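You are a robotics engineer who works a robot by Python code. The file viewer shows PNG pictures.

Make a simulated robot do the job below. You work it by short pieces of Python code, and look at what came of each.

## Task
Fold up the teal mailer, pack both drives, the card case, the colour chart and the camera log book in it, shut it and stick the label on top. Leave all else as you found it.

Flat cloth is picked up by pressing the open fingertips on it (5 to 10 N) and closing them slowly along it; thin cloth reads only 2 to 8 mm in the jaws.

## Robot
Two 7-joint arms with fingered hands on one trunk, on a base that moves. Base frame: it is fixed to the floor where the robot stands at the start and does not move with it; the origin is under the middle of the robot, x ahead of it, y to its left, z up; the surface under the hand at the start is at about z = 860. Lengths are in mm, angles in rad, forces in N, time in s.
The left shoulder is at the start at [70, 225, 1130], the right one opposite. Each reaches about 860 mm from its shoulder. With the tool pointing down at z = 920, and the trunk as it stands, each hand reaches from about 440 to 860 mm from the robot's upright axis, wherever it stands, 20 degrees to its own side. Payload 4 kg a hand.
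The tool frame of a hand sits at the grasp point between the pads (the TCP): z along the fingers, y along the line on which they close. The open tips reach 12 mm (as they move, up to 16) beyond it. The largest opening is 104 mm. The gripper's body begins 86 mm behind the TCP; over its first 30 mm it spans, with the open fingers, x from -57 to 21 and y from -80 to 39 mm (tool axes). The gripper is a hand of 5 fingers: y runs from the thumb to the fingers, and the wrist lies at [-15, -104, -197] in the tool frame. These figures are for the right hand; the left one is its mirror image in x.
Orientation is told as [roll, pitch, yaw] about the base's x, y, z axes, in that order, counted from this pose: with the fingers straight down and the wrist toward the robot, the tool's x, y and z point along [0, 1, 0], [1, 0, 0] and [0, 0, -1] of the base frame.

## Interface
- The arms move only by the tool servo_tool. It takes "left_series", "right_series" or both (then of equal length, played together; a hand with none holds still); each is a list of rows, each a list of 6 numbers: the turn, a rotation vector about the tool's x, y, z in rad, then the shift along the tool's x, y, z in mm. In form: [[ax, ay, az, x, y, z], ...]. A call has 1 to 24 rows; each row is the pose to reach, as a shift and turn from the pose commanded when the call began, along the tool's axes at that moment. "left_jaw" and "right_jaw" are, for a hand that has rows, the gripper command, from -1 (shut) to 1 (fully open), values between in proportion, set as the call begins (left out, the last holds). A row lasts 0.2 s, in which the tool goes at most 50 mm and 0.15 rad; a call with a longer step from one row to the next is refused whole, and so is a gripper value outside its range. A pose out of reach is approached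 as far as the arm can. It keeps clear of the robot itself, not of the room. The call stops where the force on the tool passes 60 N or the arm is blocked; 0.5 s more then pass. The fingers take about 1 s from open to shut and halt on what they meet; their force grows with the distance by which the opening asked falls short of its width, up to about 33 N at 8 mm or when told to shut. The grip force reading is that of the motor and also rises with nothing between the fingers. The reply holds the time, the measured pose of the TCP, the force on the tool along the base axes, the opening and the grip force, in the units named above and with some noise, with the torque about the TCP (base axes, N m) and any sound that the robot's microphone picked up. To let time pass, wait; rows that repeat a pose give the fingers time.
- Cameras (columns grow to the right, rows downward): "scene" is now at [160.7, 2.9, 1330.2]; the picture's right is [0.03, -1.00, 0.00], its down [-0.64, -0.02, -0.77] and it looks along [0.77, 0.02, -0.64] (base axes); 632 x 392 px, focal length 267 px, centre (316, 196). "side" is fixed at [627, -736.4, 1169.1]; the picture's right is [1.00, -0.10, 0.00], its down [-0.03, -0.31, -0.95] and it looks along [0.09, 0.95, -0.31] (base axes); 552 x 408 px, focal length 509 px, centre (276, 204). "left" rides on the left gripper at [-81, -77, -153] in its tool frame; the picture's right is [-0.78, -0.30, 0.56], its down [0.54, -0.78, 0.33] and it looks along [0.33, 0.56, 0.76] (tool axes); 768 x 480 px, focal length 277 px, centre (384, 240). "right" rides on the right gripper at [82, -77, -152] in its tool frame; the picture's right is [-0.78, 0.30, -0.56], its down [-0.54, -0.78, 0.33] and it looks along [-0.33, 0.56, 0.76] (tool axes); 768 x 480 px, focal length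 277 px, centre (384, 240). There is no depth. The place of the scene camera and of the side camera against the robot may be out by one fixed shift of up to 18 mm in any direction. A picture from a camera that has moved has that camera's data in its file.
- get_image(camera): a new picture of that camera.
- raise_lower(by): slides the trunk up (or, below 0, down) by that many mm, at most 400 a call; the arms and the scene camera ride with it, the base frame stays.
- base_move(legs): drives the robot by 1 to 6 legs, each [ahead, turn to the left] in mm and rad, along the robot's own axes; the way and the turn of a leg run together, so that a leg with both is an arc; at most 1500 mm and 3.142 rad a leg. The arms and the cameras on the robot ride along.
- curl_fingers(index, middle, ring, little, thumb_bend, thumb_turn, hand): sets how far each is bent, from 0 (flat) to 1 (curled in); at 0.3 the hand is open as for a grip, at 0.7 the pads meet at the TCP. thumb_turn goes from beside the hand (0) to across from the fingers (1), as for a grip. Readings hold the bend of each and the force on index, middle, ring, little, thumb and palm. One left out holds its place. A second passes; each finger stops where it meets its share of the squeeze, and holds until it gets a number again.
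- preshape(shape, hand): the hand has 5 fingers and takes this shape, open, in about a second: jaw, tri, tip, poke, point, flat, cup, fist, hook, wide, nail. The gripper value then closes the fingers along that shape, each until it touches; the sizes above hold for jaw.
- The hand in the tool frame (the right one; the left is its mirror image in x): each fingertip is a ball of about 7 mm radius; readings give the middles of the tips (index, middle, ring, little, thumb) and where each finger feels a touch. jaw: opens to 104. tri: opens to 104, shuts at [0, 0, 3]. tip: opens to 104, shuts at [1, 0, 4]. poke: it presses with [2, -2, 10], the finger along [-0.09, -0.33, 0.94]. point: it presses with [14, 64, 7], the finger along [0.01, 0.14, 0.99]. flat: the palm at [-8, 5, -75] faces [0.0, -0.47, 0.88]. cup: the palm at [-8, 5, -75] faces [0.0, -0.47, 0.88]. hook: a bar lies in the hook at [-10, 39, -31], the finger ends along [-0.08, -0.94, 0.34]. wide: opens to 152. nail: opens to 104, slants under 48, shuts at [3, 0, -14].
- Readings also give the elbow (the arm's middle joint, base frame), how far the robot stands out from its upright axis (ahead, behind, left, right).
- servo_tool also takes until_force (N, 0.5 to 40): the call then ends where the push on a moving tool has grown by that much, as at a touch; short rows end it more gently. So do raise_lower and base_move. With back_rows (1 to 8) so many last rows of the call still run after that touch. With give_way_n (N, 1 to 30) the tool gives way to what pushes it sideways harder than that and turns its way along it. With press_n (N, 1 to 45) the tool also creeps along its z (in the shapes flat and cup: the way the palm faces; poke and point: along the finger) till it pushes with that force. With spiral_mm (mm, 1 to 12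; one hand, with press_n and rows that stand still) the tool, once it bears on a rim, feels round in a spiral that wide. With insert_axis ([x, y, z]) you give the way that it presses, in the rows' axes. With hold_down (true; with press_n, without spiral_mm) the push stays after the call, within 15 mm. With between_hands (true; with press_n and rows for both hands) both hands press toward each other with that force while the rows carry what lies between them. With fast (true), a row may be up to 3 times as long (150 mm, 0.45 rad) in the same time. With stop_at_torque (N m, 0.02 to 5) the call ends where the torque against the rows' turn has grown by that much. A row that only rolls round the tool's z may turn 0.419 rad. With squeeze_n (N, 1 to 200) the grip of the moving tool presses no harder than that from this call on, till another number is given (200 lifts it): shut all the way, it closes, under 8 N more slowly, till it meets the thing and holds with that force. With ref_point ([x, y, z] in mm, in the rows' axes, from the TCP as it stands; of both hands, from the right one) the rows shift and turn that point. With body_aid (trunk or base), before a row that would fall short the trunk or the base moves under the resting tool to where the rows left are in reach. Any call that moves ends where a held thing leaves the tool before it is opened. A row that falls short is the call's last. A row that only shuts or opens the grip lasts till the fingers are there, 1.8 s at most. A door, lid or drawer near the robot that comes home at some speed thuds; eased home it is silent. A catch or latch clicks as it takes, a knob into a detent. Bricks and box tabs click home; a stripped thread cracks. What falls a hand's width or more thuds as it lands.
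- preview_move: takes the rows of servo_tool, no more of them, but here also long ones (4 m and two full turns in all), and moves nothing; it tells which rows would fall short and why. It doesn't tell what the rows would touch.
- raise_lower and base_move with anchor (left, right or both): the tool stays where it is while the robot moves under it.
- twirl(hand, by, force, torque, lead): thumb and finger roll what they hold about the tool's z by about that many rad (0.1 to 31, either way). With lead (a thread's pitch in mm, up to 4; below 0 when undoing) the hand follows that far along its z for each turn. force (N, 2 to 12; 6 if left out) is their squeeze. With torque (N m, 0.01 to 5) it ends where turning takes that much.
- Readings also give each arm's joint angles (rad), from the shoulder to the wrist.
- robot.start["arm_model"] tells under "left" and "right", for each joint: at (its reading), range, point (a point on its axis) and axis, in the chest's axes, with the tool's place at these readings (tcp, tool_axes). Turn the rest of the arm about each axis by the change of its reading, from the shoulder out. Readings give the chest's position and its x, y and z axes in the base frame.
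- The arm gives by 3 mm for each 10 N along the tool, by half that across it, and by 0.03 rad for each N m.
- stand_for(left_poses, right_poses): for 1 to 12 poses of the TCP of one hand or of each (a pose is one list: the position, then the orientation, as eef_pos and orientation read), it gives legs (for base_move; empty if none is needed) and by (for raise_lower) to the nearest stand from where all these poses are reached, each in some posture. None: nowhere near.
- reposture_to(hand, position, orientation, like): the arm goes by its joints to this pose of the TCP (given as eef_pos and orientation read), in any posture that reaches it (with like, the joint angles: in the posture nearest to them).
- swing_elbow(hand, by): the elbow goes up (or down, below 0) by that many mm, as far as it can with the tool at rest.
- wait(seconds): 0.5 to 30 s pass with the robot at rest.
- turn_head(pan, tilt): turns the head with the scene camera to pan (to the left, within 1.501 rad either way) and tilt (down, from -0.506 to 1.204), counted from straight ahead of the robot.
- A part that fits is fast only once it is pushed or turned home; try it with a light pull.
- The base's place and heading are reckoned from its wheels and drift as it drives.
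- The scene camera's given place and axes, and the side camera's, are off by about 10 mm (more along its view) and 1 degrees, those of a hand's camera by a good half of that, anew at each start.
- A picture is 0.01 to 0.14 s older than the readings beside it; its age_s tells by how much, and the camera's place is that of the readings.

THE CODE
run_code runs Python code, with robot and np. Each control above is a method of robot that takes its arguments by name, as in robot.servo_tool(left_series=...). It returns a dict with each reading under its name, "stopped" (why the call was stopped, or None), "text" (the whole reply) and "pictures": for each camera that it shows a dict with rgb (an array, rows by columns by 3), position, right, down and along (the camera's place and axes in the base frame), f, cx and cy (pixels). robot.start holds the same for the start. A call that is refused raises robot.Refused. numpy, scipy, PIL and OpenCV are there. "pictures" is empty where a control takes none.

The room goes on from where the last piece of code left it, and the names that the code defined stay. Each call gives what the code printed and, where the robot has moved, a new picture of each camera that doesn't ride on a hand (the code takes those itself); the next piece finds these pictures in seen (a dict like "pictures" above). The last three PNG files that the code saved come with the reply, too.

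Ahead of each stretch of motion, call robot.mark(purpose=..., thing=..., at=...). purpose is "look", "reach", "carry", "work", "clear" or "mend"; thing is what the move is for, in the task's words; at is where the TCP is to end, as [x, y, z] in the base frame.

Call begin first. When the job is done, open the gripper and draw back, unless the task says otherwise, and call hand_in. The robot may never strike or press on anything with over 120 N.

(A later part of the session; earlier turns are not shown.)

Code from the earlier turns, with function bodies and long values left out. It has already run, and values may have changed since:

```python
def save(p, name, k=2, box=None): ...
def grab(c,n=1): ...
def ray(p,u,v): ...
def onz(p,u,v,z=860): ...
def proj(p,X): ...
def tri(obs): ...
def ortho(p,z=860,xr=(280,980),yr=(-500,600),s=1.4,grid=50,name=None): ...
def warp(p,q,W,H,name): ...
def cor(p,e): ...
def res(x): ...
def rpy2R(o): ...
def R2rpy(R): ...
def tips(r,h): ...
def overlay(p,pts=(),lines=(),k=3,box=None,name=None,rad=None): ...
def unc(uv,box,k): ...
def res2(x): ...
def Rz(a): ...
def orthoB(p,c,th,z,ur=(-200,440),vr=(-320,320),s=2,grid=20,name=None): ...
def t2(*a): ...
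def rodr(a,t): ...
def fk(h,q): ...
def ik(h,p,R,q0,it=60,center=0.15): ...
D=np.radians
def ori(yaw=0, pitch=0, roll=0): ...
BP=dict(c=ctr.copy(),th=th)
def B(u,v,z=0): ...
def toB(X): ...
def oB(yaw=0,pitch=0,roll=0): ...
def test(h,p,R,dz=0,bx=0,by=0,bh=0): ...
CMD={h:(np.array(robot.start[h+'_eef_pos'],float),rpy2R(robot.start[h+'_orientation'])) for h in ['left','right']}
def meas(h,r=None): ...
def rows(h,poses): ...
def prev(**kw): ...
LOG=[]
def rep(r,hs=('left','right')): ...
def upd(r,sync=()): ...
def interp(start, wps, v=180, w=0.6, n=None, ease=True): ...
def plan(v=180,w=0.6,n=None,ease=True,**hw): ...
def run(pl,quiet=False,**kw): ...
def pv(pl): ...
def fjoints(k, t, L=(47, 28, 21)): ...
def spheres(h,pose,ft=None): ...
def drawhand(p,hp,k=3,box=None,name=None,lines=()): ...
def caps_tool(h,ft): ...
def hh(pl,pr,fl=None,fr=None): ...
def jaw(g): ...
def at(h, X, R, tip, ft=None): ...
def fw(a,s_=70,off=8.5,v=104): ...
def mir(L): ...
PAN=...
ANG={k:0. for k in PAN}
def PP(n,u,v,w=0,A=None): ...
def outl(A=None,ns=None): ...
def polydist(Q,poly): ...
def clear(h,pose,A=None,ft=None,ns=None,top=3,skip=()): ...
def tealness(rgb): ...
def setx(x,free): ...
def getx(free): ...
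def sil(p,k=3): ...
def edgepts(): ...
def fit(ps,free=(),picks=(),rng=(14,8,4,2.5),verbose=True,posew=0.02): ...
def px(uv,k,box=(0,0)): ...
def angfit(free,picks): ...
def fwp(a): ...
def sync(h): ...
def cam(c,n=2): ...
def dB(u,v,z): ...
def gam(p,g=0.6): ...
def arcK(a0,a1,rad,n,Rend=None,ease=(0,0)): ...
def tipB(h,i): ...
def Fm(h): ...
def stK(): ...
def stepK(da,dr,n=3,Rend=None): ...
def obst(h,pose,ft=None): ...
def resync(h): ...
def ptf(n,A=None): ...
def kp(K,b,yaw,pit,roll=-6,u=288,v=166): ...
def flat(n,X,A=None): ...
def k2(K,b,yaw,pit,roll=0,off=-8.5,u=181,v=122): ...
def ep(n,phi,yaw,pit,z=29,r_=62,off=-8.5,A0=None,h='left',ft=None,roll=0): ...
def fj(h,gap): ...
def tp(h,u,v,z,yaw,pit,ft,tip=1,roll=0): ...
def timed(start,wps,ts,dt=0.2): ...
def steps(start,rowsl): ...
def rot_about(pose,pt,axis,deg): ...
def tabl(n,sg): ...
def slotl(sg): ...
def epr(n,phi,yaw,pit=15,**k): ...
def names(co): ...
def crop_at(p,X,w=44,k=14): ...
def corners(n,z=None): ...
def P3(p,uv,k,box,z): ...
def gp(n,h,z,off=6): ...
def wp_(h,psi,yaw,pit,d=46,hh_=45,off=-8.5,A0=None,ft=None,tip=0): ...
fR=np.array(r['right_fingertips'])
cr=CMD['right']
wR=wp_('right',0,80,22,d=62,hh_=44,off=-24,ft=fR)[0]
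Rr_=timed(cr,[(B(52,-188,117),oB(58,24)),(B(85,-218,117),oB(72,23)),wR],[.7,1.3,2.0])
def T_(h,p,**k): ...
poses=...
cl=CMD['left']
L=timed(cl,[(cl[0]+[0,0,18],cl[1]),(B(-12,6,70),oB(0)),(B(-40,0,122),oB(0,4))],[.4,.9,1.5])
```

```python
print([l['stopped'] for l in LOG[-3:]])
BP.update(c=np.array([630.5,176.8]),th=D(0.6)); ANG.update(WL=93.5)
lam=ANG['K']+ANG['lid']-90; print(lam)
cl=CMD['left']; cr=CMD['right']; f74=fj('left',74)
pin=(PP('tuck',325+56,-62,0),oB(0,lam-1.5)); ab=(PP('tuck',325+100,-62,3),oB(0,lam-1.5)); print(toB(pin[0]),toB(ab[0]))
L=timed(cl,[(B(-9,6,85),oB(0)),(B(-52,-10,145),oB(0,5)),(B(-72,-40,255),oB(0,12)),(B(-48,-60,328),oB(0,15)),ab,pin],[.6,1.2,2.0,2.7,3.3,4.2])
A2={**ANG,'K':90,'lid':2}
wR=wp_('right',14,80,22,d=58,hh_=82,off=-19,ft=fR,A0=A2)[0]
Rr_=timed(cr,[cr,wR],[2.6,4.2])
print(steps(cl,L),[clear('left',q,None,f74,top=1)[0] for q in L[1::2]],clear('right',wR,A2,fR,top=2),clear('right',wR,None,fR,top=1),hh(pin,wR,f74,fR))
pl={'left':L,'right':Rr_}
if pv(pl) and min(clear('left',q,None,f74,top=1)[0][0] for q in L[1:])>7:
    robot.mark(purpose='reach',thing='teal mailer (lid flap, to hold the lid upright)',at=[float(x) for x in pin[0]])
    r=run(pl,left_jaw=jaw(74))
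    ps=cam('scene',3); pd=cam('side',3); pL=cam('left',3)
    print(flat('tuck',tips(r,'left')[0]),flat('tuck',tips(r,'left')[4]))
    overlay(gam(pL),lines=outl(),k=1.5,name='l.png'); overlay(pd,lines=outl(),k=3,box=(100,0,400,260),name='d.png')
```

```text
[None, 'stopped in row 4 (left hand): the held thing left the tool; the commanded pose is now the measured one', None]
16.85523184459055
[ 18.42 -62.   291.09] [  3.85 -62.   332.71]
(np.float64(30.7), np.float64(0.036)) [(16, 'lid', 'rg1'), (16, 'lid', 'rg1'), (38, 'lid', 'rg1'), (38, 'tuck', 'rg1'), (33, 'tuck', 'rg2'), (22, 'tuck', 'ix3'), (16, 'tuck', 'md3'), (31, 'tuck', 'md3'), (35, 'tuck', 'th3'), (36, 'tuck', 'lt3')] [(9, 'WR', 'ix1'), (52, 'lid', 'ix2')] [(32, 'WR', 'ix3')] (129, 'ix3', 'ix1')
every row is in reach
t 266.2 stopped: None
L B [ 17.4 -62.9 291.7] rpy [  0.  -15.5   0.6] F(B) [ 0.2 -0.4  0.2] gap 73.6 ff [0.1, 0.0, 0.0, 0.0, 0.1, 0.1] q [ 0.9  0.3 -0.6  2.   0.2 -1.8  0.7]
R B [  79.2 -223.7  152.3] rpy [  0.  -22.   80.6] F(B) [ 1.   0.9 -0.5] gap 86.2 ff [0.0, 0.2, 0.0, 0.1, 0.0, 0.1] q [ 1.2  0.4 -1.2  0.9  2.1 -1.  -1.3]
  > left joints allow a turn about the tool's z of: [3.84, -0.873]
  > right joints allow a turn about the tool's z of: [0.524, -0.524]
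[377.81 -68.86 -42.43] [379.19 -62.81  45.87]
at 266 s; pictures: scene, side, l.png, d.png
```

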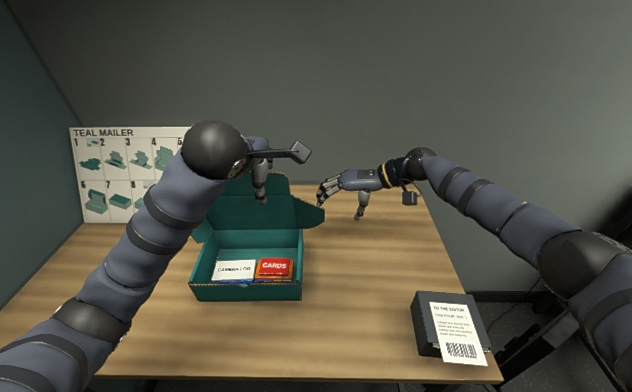

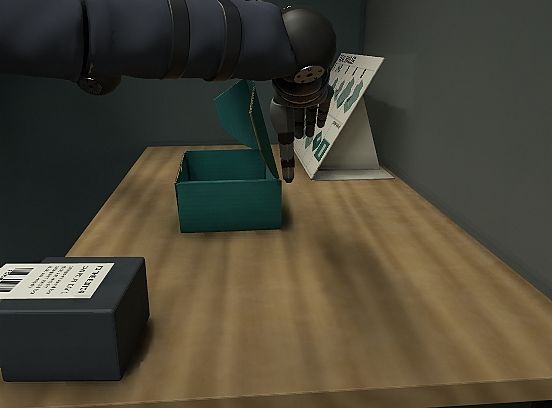

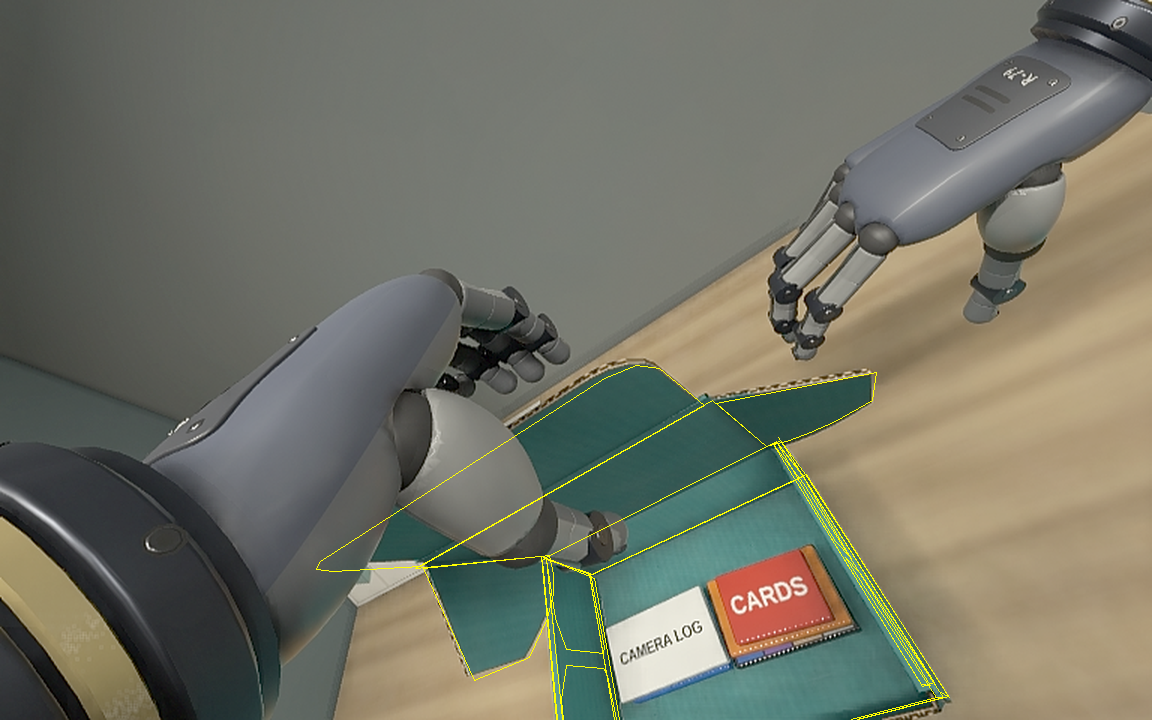

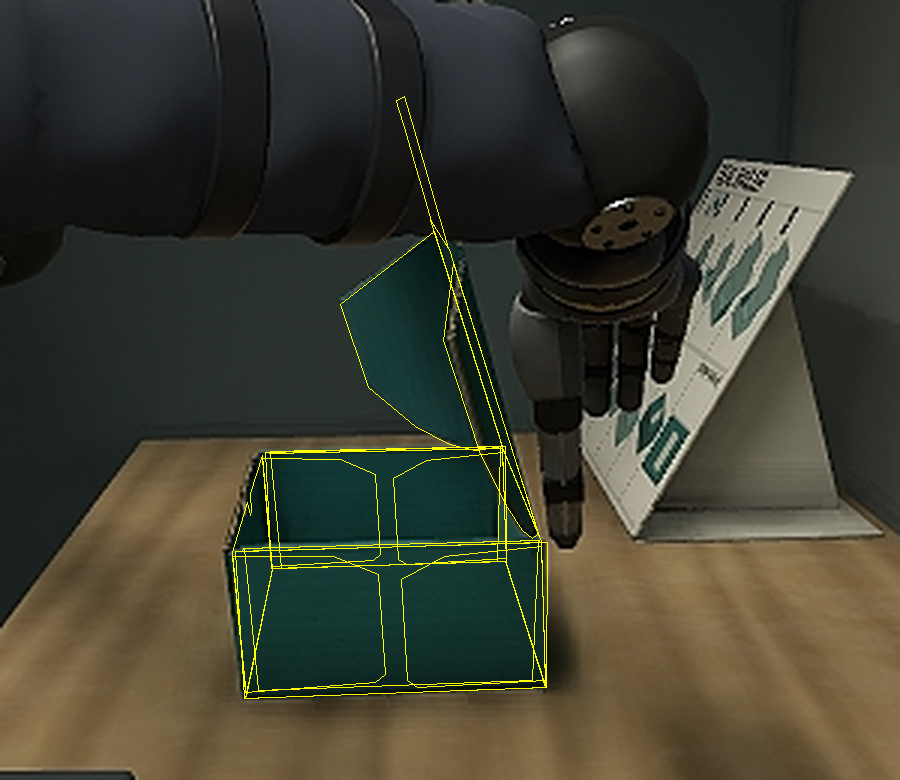

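```python
p1=(pin[0]+Rz(BP['th'])@[2,0,0],oB(-4,lam-1.5))
L=timed(CMD['left'],[p1,p1],[.6,1.8])
r=run({'left':L},left_jaw=-1,squeeze_n=200)
if r['left_finger_gap']>3 or r['left_finger forces'][4]<12: r=upd(robot.wait(seconds=.5)); rep(r,('left',))
vax=Rz(BP['th'])@[0,1,0]; hinge=PP('lid',165,0,0); print(toB(hinge))
c=CMD['left']; ws=[rot_about(c,hinge,vax,a_) for a_ in (6,12,17)]; ws=[(p_-[0,0,k_*.5],R_) for k_,(p_,R_) in enumerate(ws,1)]
L=timed(c,ws,[.45,.8,1.2])
if r['left_finger forces'][4]>10 and pv({'left':L}):
    robot.mark(purpose='work',thing='teal mailer (hold the lid upright)',at=[float(x) for x in L[-1][0]])
    r=run({'left':L})
    ANG.update(K=90,lid=3,tuck=-6)
    ps=cam('scene',3); pd=cam('side',3); pL=cam('left',3); pr=cam('right',3)
    fit([ps,pL,pr],['K','lid','WR','WL','tuck']); print(flat('WR',tips(r,'right')[0]),flat('tuck',tips(r,'left')[0]))
    overlay(gam(pL),lines=outl(),k=1.5,name='l.png'); overlay(gam(pr),lines=outl(),k=1.5,name='r.png'); overlay(ps,lines=outl(),k=5,box=(150,130,360,320),name='s.png')
```

```text
t 268.5 stopped: None
L B [ 19.7 -64.5 289.8] rpy [ -0.1 -15.4  -3.2] F(B) [0.5 0.1 0.2] gap 13.5 ff [0.3, 0.0, 0.1, 0.0, 0.1, 0.1] q [ 0.8  0.4 -0.6  2.   0.3 -1.7  0.7]
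  > left_mean force: [0.14, 0.1, -0.05]
  > right_mean force: [0.07, -0.15, -0.22]
  > left joints allow a turn about the tool's z of: [3.84, -0.524]
t 269.0 stopped: None
L B [ 19.7 -64.6 290.1] rpy [ -0.2 -15.4  -3.2] F(B) [-0.6 -0.3  1. ] gap 0.0 ff [1.0, 0.7, 0.1, 0.0, 1.8, 0.1] q [ 0.8  0.4 -0.6  2.   0.3 -1.7  0.7]
  > left_mean force: [0.41, -0.28, 0.02]
  > left_touch: [[-5.4, -1.3, 5.4], [10.8, -2.2, 5.1], -, -, [0.2, -3.0, 4.1]]
  > right_mean force: [-0.1, 0.21, 0.09]
[79.67  0.   83.97]
at 269 s; pictures: scene, side
```

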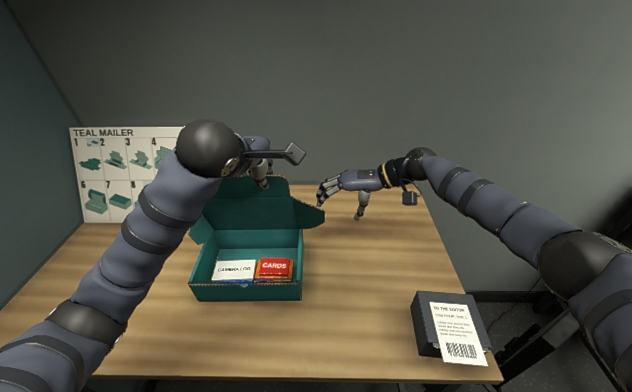

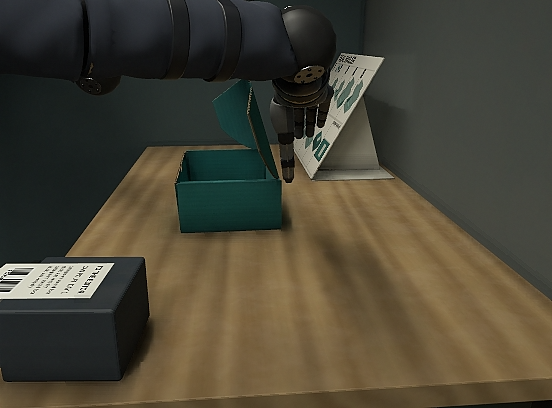

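```python
if pv({'left':L}):
    robot.mark(purpose='work',thing='teal mailer (hold the lid upright)',at=[float(x) for x in L[-1][0]])
    r=run({'left':L})
    ANG.update(K=90,lid=3,tuck=-6)
    ps=cam('scene',3); pd=cam('side',3); pL=cam('left',3); pr=cam('right',3)
    fit([ps,pL,pr],['K','lid','WR','WL','tuck']); print(flat('WR',tips(r,'right')[0]),flat('tuck',tips(r,'left')[0]))
    overlay(gam(pL),lines=outl(),k=1.5,name='l.png'); overlay(gam(pr),lines=outl(),k=1.5,name='r.png'); overlay(ps,lines=outl(),k=5,box=(150,130,360,320),name='s.png')
```

```text
every row is in reach
t 270.6 stopped: None
L B [ 80.4 -62.3 299.5] rpy [-1.2  1.7 -3.3] F(B) [-0.6  1.3  0. ] gap 0.0 ff [18.1, 7.1, 5.6, 0.2, 31.1, 0.0] q [ 1.1  0.2 -0.6  1.5  0.5 -1.8  0.5]
  > left_touch: [[-7.1, 0.0, 4.0], [9.6, -2.2, 3.3], [26.1, -2.4, 1.1], -, [-1.8, -3.4, 1.7]]
  > left joints allow a turn about the tool's z of: [1.745, -1.745]
fit [630.8 174.3   1.6] {'K': 89.9, 'lid': 2.0, 'WR': 16.7, 'WL': 92.7, 'tuck': -2.3} n [224, 186, 164] med 0.55 picks []
[ 248.52 -171.81  -17.1 ] [375.77 -67.52  -4.04]
at 271 s; pictures: scene, side, l.png, r.png, s.png
```

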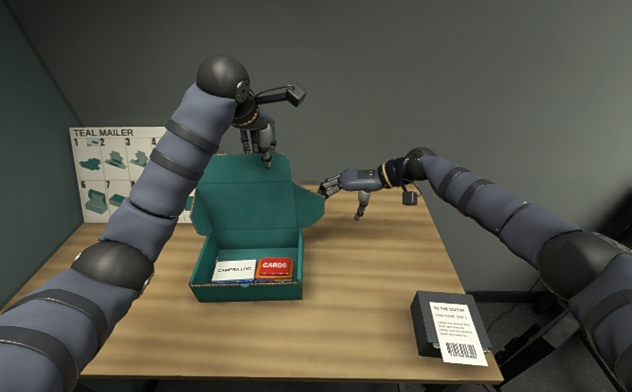

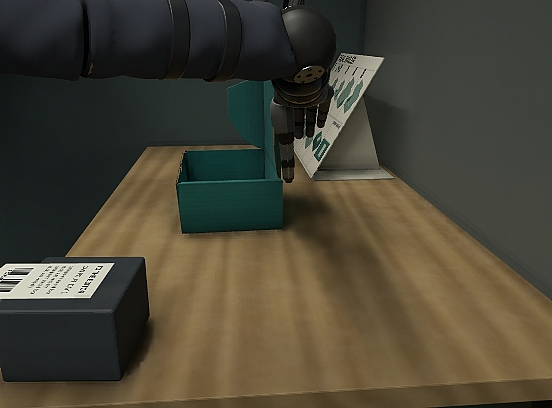

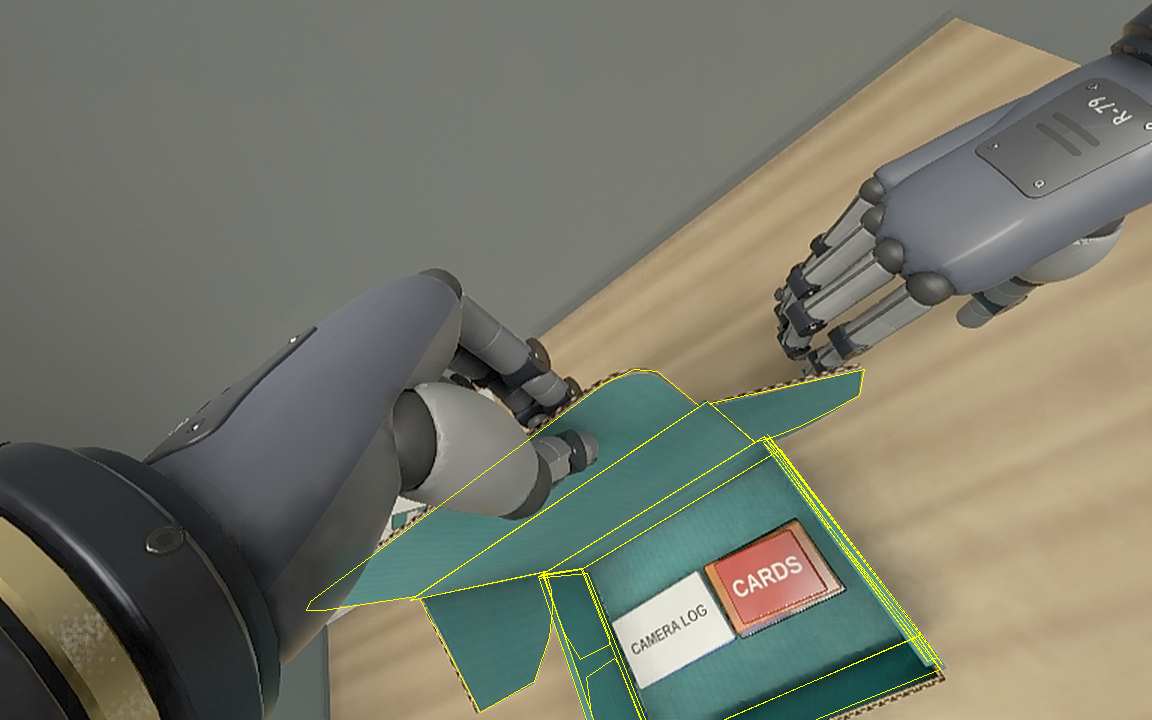

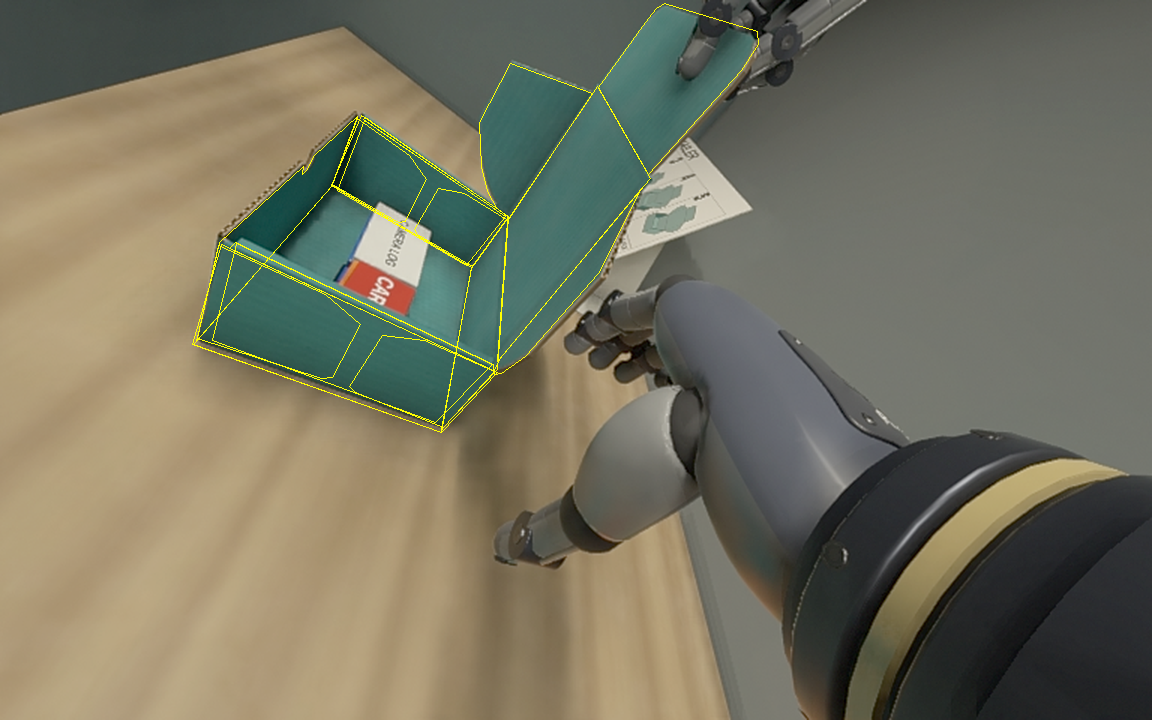

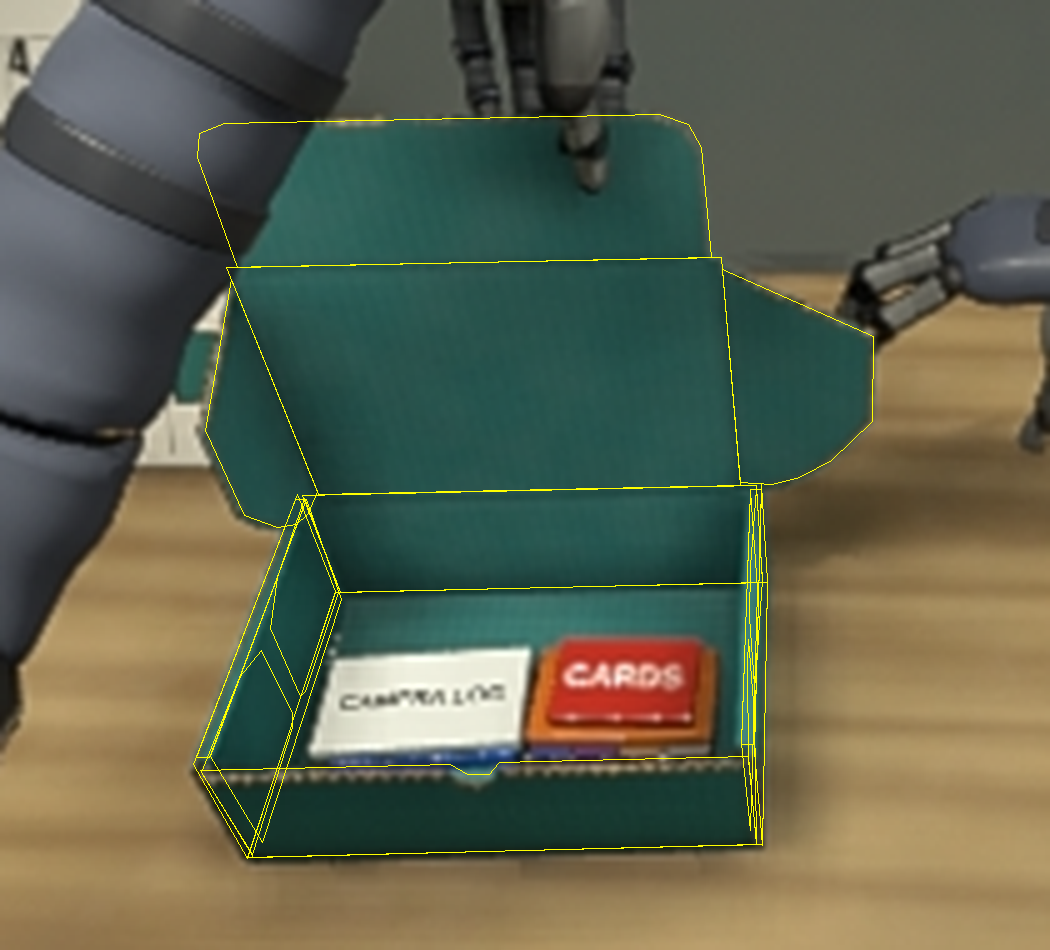

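```python
BP.update(c=np.array([631.0,175.3]),th=D(1.5))
cl=CMD['left']; cr=CMD['right']
seq=[wp_('right',psi,yaw,pit,d=d_,hh_=84,ft=fR) for psi,yaw,pit,d_ in ((20,80,22,57),(42,77,22,57),(66,71,23,57),(90,62,25,56),(112,54,25,55),(132,46,25,54))]
for p,A in seq: print(A['WR'],clear('right',p,A,fR,top=2,skip=['ix3']),hh(meas('left'),p,None,fR)[0])
Rr_=timed(cr,[s_[0] for s_ in seq],[.7,1.2,1.7,2.2,2.7,3.4])
ld=(cl[0]-[0,0,2.5],cl[1]); L=timed(cl,[ld,ld],[.5,3.4])
pl={'left':L,'right':Rr_}
if pv(pl):
    robot.mark(purpose='work',thing='teal mailer, fold the right lid wing in',at=[float(x) for x in Rr_[-1][0]])
    r=run(pl)
    ANG['WR']=130
    ps=cam('scene',3); pd=cam('side',3); pL=cam('left',3); pr=cam('right',3)
    fit([ps,pL,pr],['K','lid','WR','tuck']); print(flat('WR',tips(r,'right')[0]))
    overlay(gam(pL),lines=outl(),k=1.5,name='l.png'); overlay(gam(pr),lines=outl(),k=1.5,name='r.png'); overlay(ps,lines=outl(),k=5,box=(150,130,360,320),name='s.png')
```

```text
20 [(-1, 'WR', 'ix2'), (48, 'lid', 'ix2')] 123
42 [(-1, 'WR', 'ix2'), (45, 'lid', 'md3')] 121
66 [(-1, 'WR', 'ix2'), (36, 'lid', 'rg3')] 114
90 [(0, 'WR', 'ix2'), (27, 'lid', 'rg3')] 105
112 [(0, 'WR', 'ix2'), (20, 'lid', 'rg2')] 94
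132 [(0, 'WR', 'md3'), (10, 'lid', 'lt3')] 83
every row is in reach
t 274.6 stopped: None
L B [ 79.7 -62.9 298.4] rpy [-1.3  1.4 -3.3] F(B) [0.7 1.1 3.1] gap 0.0 ff [19.4, 7.5, 5.4, 0.0, 31.9, 0.1] q [ 1.1  0.2 -0.6  1.5  0.5 -1.8  0.5]
R B [   2.2 -124.9  151.1] rpy [  0.2 -25.2  47.3] F(B) [-2.4 -1.9 -0.2] gap 86.7 ff [1.0, 2.2, 0.0, 0.1, 0.1, 0.0] q [ 1.   0.5 -1.3  1.7  0.6 -0.6  0.6]
  > left_touch: [[-7.3, 0.6, 4.5], [12.7, -2.0, 2.2], [27.0, -3.9, -0.9], -, [-0.5, -3.6, 2.2]]
  > right_touch: [[10.0, 58.2, 9.5], [-11.1, 66.1, -7.3], -, -, -]
  > left joints allow a turn about the tool's z of: [1.745, -1.745]
  > right joints allow a turn about the tool's z of: [1.92, -0.349]
fit [631.8 175.8   2.1] {'K': 91.5, 'lid': 0.2, 'WR': 130.0, 'tuck': -1.2} n [222, 108, 184] med 0.48 picks []
[ 252.93 -169.55   -8.72]
at 275 s; pictures: scene, side, l.png, r.png, s.png
```

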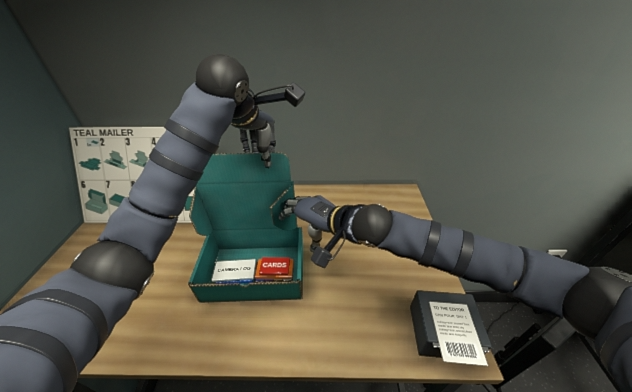

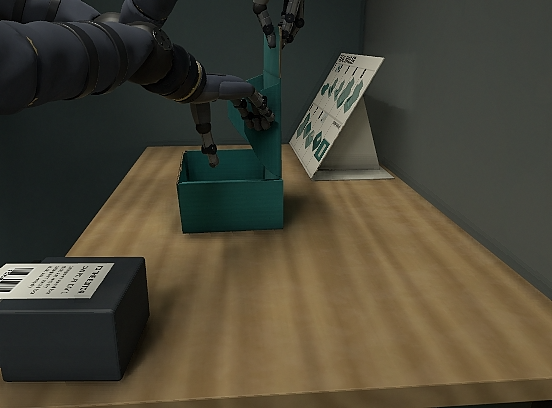

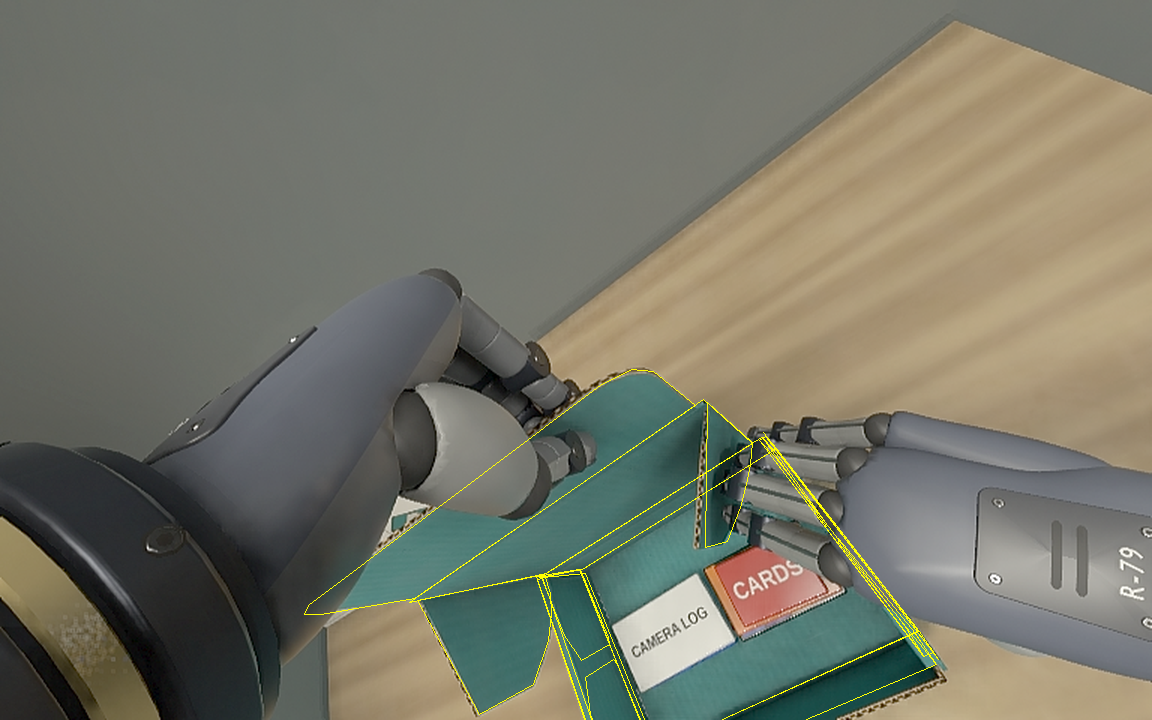

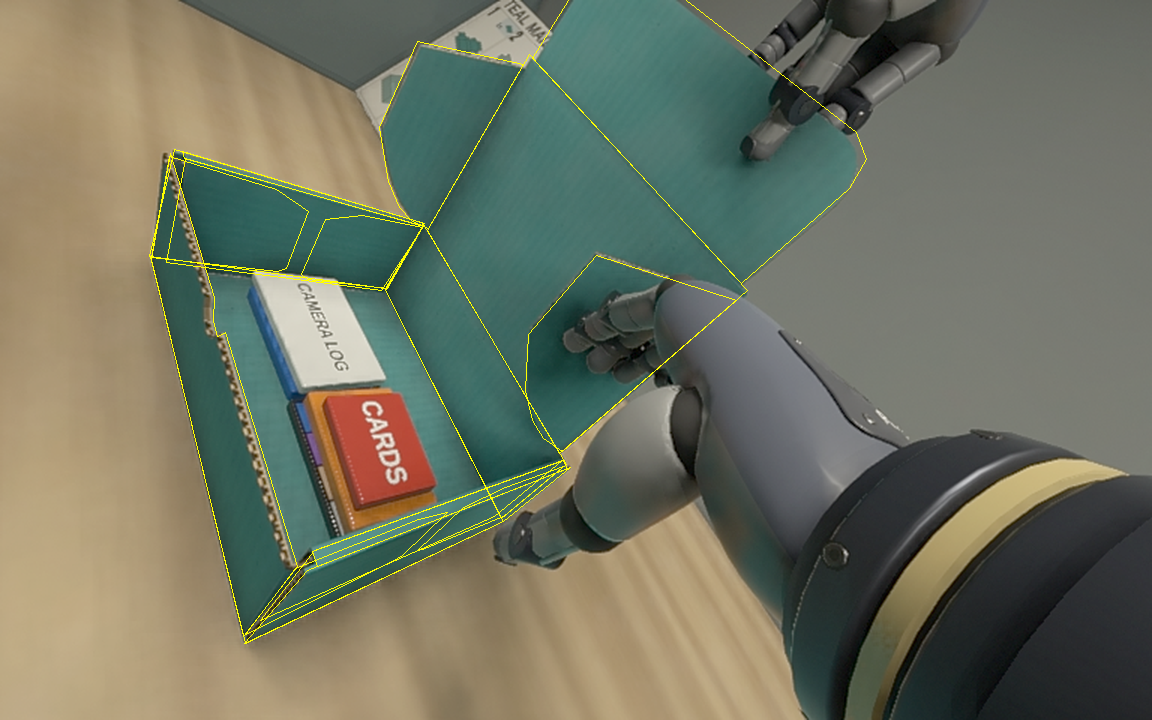

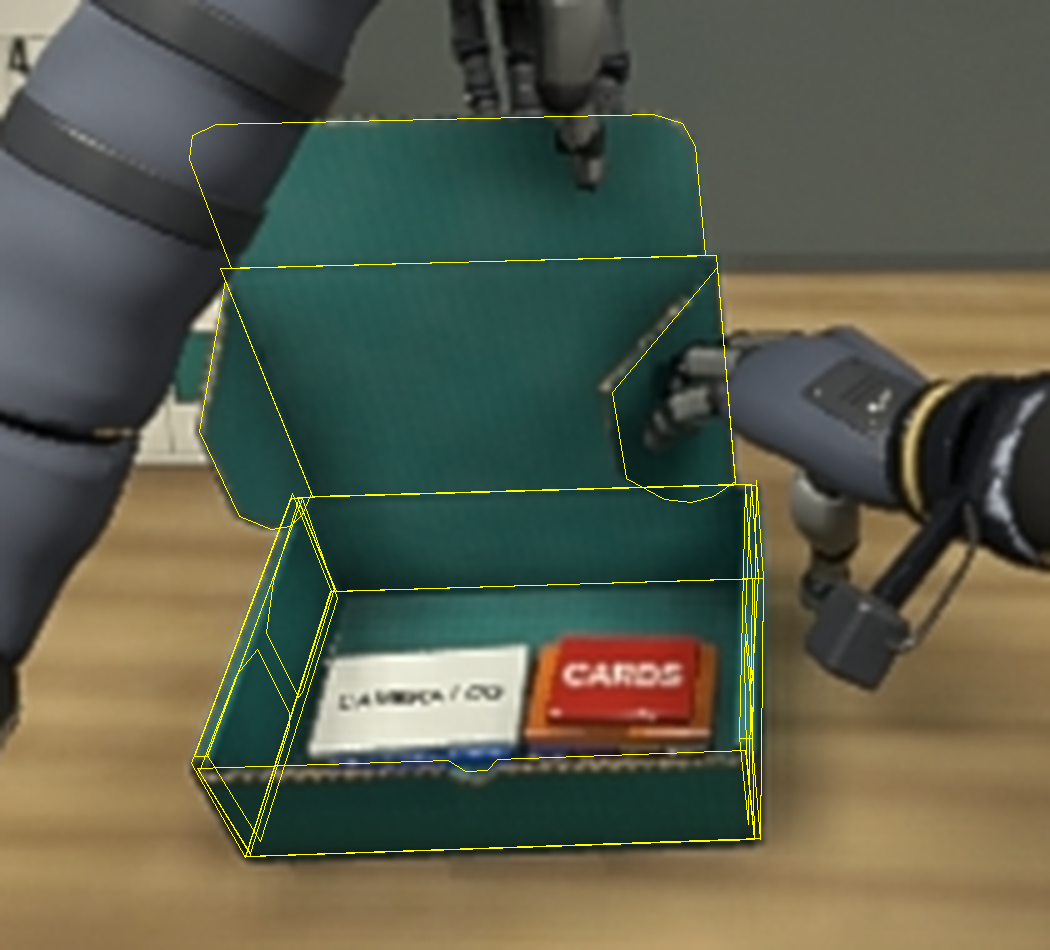

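```python
import inspect
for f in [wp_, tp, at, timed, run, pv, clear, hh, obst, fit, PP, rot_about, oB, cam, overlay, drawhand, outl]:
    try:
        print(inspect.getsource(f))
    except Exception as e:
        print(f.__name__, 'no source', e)
print(ANG, BP)
ps=cam('scene','a_scene.png'); pd_=cam('side','a_side.png')
```

```text
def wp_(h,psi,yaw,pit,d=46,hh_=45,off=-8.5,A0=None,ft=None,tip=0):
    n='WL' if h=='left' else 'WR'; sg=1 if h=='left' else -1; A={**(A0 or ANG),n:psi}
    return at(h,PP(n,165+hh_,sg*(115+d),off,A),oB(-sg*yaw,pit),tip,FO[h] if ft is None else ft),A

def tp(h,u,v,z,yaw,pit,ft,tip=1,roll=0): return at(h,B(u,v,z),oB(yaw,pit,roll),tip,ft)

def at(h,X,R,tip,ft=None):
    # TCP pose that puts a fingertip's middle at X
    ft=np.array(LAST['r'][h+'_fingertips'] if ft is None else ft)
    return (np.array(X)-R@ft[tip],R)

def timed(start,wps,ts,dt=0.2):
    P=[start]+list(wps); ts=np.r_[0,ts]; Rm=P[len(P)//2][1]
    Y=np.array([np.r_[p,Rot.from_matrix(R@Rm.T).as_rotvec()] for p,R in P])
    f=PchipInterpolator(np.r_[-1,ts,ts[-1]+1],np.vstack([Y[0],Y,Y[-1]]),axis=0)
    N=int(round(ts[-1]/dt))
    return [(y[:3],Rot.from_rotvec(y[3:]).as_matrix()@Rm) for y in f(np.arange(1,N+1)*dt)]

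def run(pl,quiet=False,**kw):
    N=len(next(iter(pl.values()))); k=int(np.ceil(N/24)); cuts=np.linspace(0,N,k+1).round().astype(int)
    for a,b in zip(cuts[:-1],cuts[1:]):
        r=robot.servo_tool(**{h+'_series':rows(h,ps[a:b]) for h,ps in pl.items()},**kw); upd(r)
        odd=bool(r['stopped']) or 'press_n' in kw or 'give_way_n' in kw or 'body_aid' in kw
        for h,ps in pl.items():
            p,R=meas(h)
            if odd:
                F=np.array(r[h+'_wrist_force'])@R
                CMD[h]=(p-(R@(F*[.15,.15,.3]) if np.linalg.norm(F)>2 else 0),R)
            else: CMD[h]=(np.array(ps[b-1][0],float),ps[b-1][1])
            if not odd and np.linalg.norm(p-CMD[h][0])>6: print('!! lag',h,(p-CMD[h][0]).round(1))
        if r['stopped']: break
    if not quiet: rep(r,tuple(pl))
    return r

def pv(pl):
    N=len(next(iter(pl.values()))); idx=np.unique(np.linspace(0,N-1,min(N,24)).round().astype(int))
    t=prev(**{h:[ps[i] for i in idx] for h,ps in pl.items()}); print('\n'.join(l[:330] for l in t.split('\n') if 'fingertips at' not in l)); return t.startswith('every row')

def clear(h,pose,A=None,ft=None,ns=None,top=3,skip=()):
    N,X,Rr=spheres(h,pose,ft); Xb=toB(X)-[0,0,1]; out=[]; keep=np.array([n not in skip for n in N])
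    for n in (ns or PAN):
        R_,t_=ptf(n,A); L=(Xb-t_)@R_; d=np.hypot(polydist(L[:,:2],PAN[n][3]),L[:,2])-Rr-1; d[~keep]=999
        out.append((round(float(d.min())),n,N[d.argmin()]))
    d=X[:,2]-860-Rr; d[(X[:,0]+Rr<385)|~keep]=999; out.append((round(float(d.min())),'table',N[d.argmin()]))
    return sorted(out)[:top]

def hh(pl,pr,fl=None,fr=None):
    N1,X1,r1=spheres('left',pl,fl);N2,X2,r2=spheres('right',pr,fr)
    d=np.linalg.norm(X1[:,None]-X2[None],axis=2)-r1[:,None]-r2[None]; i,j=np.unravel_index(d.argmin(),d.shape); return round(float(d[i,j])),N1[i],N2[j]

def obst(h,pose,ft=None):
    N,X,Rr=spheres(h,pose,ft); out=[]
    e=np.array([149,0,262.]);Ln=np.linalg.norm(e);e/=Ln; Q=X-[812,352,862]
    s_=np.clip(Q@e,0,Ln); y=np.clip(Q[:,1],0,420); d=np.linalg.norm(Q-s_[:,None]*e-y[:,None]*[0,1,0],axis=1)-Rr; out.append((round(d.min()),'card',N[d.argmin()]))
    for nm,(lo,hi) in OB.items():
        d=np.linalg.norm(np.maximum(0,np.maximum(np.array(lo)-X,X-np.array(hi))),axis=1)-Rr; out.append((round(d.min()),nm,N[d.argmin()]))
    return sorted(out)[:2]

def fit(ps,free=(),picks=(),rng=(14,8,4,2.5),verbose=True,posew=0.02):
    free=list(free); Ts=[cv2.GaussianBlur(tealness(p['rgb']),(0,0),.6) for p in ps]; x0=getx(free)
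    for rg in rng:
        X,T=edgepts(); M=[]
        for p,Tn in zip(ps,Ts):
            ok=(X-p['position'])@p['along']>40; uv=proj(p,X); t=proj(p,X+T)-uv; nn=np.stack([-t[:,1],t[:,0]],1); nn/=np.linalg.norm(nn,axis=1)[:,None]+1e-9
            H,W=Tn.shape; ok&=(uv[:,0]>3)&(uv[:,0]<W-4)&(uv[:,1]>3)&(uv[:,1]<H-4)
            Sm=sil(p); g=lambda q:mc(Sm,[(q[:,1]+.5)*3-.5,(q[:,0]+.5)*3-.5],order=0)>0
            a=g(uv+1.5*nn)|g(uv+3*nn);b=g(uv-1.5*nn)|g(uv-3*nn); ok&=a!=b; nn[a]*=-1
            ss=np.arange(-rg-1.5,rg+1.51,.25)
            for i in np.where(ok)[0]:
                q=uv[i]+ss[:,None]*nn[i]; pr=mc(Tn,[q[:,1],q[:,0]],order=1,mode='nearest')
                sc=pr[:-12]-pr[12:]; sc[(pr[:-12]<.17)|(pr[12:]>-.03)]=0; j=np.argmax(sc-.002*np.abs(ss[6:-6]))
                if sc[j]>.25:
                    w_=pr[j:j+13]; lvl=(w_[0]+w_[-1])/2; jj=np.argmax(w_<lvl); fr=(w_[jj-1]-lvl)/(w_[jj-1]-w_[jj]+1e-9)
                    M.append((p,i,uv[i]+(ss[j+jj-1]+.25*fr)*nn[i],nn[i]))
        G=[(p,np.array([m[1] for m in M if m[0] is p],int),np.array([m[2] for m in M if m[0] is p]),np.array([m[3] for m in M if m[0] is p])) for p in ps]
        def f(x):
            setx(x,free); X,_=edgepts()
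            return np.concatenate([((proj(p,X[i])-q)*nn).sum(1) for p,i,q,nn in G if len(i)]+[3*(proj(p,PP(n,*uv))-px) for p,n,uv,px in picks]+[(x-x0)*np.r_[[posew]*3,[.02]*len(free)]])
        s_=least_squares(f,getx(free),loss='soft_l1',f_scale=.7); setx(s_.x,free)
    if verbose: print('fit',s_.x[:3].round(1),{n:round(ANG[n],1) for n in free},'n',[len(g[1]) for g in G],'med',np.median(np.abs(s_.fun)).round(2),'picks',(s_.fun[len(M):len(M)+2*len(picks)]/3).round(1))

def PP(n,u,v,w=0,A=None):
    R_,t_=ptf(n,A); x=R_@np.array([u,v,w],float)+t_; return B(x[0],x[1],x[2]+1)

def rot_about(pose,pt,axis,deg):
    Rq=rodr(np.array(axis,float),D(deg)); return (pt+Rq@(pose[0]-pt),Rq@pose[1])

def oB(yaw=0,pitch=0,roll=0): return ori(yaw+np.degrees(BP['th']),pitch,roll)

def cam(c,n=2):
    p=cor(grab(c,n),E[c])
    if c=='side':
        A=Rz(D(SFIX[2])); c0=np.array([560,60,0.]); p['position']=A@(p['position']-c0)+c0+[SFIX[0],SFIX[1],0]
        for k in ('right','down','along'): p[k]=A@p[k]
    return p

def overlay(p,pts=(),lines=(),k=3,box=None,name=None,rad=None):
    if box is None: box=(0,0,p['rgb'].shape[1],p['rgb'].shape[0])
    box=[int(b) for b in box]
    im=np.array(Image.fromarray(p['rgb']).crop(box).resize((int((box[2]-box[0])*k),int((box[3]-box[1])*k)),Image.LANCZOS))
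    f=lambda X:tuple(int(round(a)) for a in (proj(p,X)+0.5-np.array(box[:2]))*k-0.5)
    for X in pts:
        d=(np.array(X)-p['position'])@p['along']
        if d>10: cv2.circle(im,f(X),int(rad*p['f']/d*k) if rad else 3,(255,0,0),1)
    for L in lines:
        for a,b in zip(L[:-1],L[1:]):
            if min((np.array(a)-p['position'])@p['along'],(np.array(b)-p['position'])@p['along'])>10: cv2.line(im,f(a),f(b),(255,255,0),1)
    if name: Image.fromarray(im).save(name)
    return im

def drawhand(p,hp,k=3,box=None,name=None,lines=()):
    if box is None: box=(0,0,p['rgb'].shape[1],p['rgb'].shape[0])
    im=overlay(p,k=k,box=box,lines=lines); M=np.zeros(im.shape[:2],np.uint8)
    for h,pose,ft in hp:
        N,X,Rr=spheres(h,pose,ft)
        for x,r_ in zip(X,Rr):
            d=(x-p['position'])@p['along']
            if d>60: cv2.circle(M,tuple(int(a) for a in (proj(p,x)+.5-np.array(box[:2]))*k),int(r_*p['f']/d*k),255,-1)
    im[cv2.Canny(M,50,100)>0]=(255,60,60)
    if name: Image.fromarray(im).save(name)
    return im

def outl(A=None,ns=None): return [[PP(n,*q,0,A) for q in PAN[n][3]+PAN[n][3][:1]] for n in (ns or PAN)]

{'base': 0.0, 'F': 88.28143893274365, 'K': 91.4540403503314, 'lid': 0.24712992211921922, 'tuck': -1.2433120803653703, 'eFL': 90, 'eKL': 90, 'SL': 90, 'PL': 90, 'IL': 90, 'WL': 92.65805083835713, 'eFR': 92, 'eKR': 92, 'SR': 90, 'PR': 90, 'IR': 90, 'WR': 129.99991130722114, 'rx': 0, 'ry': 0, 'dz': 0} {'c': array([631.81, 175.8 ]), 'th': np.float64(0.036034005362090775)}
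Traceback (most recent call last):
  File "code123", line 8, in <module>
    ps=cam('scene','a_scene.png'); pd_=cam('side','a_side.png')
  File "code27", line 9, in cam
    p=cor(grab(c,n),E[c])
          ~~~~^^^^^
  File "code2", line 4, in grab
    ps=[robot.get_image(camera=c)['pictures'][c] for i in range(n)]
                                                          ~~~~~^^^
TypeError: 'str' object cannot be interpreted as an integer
at 275 s; pictures: none, as the robot has not moved
```

```python
print({k:v for k,v in PAN.items() if k in ('lid','tuck','WL','WR','F','K')})
ps=cam('scene'); pd_=cam('side')
overlay(ps,lines=outl(ns=['lid','tuck','WL','WR','F']),k=2,name='a_scene.png'); overlay(pd_,lines=outl(ns=['lid','tuck','WL','WR','F']),k=2,name='a_side.png')
```

```text
{'F': ('base', (-82, 0), (0, 1), [(-82, -123.5), (-82, 123.5), (-163.5, 123.5), (-163.5, 11), (-154, 5), (-154, -5), (-163.5, -11), (-163.5, -123.5)]), 'K': ('base', (82, 0), (0, -1), [(82, -123.5), (82, 123.5), (165, 123.5), (165, -123.5)]), 'lid': ('K', (165, 0), (0, -1), [(165, -115), (165, 115), (325, 115), (325, -115)]), 'tuck': ('lid', (325, 0), (0, -1), [(325, -110), (325, 110), (385, 110), (397, 105), (402, 93), (402, -93), (397, -105), (385, -110)]), 'WL': ('lid', (0, 115), (1, 0), [(167.5, 115), (171, 133), (181, 149), (200, 167), (235, 188.5), (292.5, 188.5), (318, 115)]), 'WR': ('lid', (0, -115), (-1, 0), [(167.5, -115), (171, -133), (181, -149), (200, -167), (235, -188.5), (292.5, -188.5), (318, -115)])}
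at 275 s; pictures: a_scene.png, a_side.png
```

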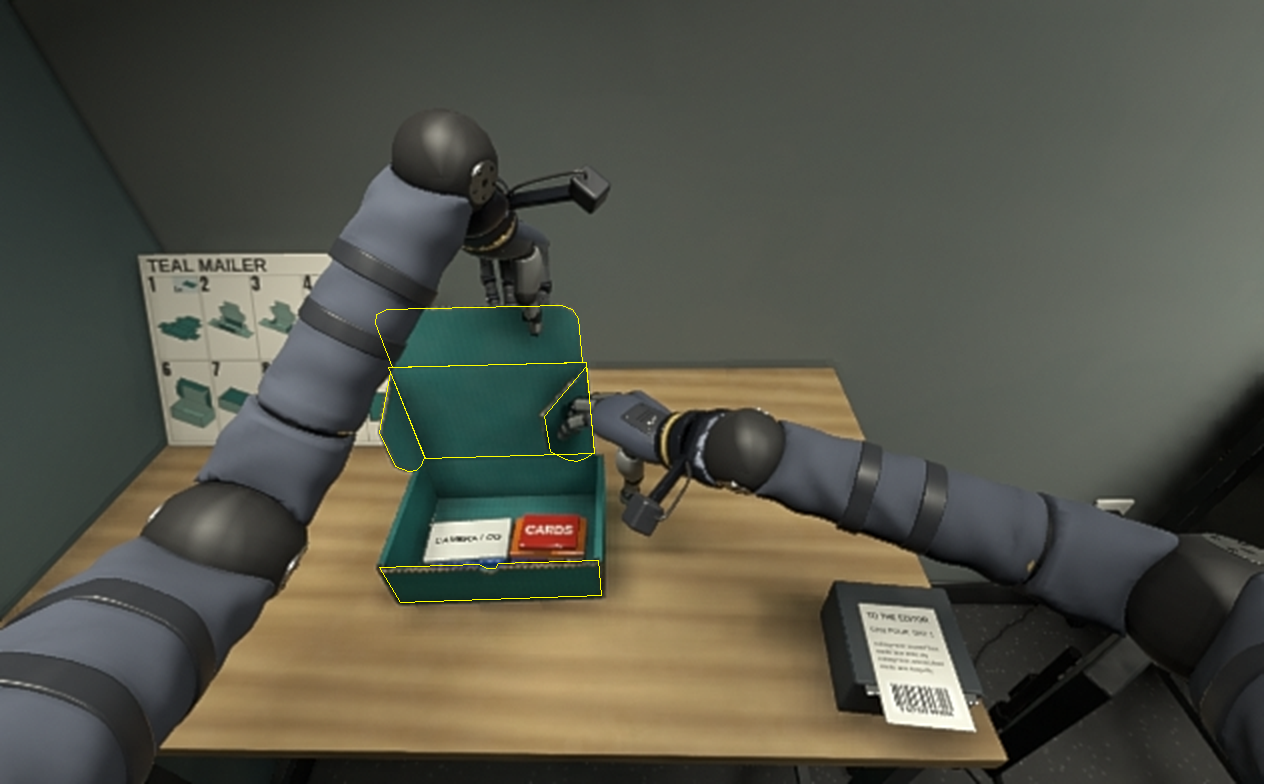

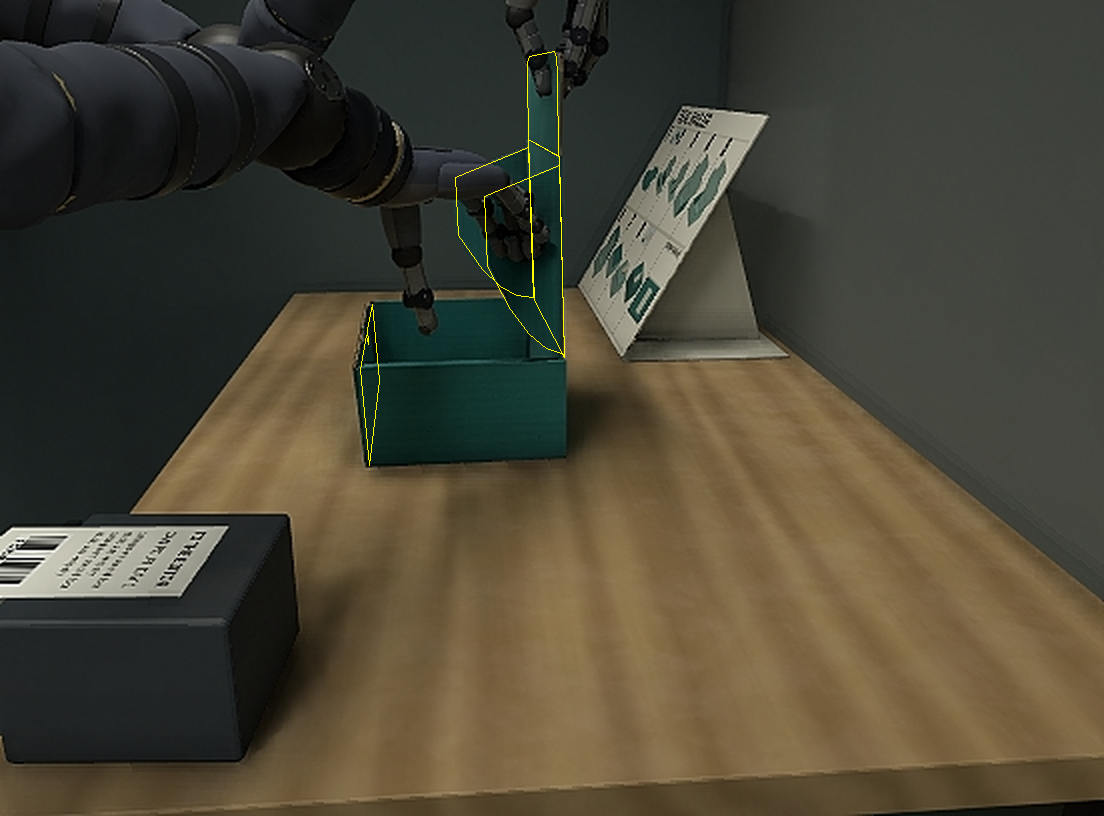

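```python
W=[wp_('right',a,y,25,d=54,hh_=84,ft=fR) for a,y in [(133.5,46),(112,49),(90,52),(72,52)]]
for p,A in W: print(toB(p[0]).round(0),clear('right',p,{**A,'WR':max(A['WR'],89)},fR),hh(CMD['left'],p,None,fR))
rr=timed(CMD['right'],[w[0] for w in W],[.2,1.0,1.8,2.4]); print(steps(CMD['right'],rr))
if pv({'right':rr}):
    robot.mark(purpose='clear',thing='right wing of the teal mailer',at=[float(x) for x in rr[-1][0]])
    r=run({'right':rr})
    ps=cam('scene'); pd_=cam('side'); ANG['WR']=89; fit([ps,pd_],['lid','tuck','WL','WR','F','K'])
    overlay(ps,lines=outl(ns=['lid','tuck','WL','WR','F']),k=4,box=(160,130,400,320),name='a_scene.png')
```

```text
[   4. -122.  149.] [(-1, 'WR', 'md3'), (9, 'lid', 'lt3'), (32, 'tuck', 'rg1')] (80, 'ix3', 'rg1')
[  -2. -142.  149.] [(0, 'WR', 'ix2'), (21, 'lid', 'rg3'), (44, 'tuck', 'rg1')] (93, 'ix3', 'md1')
[  -1. -164.  149.] [(0, 'WR', 'ix2'), (31, 'lid', 'rg3'), (56, 'tuck', 'rg1')] (105, 'ix3', 'md1')
[   5. -180.  149.] [(15, 'WR', 'ix2'), (40, 'lid', 'md3'), (64, 'tuck', 'md1')] (112, 'ix3', 'ix1')
(np.float64(7.0), np.float64(0.017))
every row is in reach
t 277.3 stopped: None
R B [   2.3 -181.5  151.1] rpy [  0.  -25.1  53.7] F(B) [-1.1  0.4  1.1] gap 87.1 ff [0.0, 0.0, 0.1, 0.1, 0.1, 0.1] q [ 1.2  0.7 -1.5  1.7  1.  -0.4  0.3]
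  > left_touch: [[-5.8, -1.6, 3.4], [12.6, -3.0, 3.2], [28.0, -4.2, -0.2], -, [-0.1, -4.2, 2.0]]
  > right joints allow a turn about the tool's z of: [2.269, 0.0]
fit [630.4 175.    1.6] {'lid': 2.3, 'tuck': -4.9, 'WL': 93.1, 'WR': 98.4, 'F': 86.7, 'K': 90.3} n [205, 169] med 0.34 picks []
at 277 s; pictures: scene, side, a_scene.png
```

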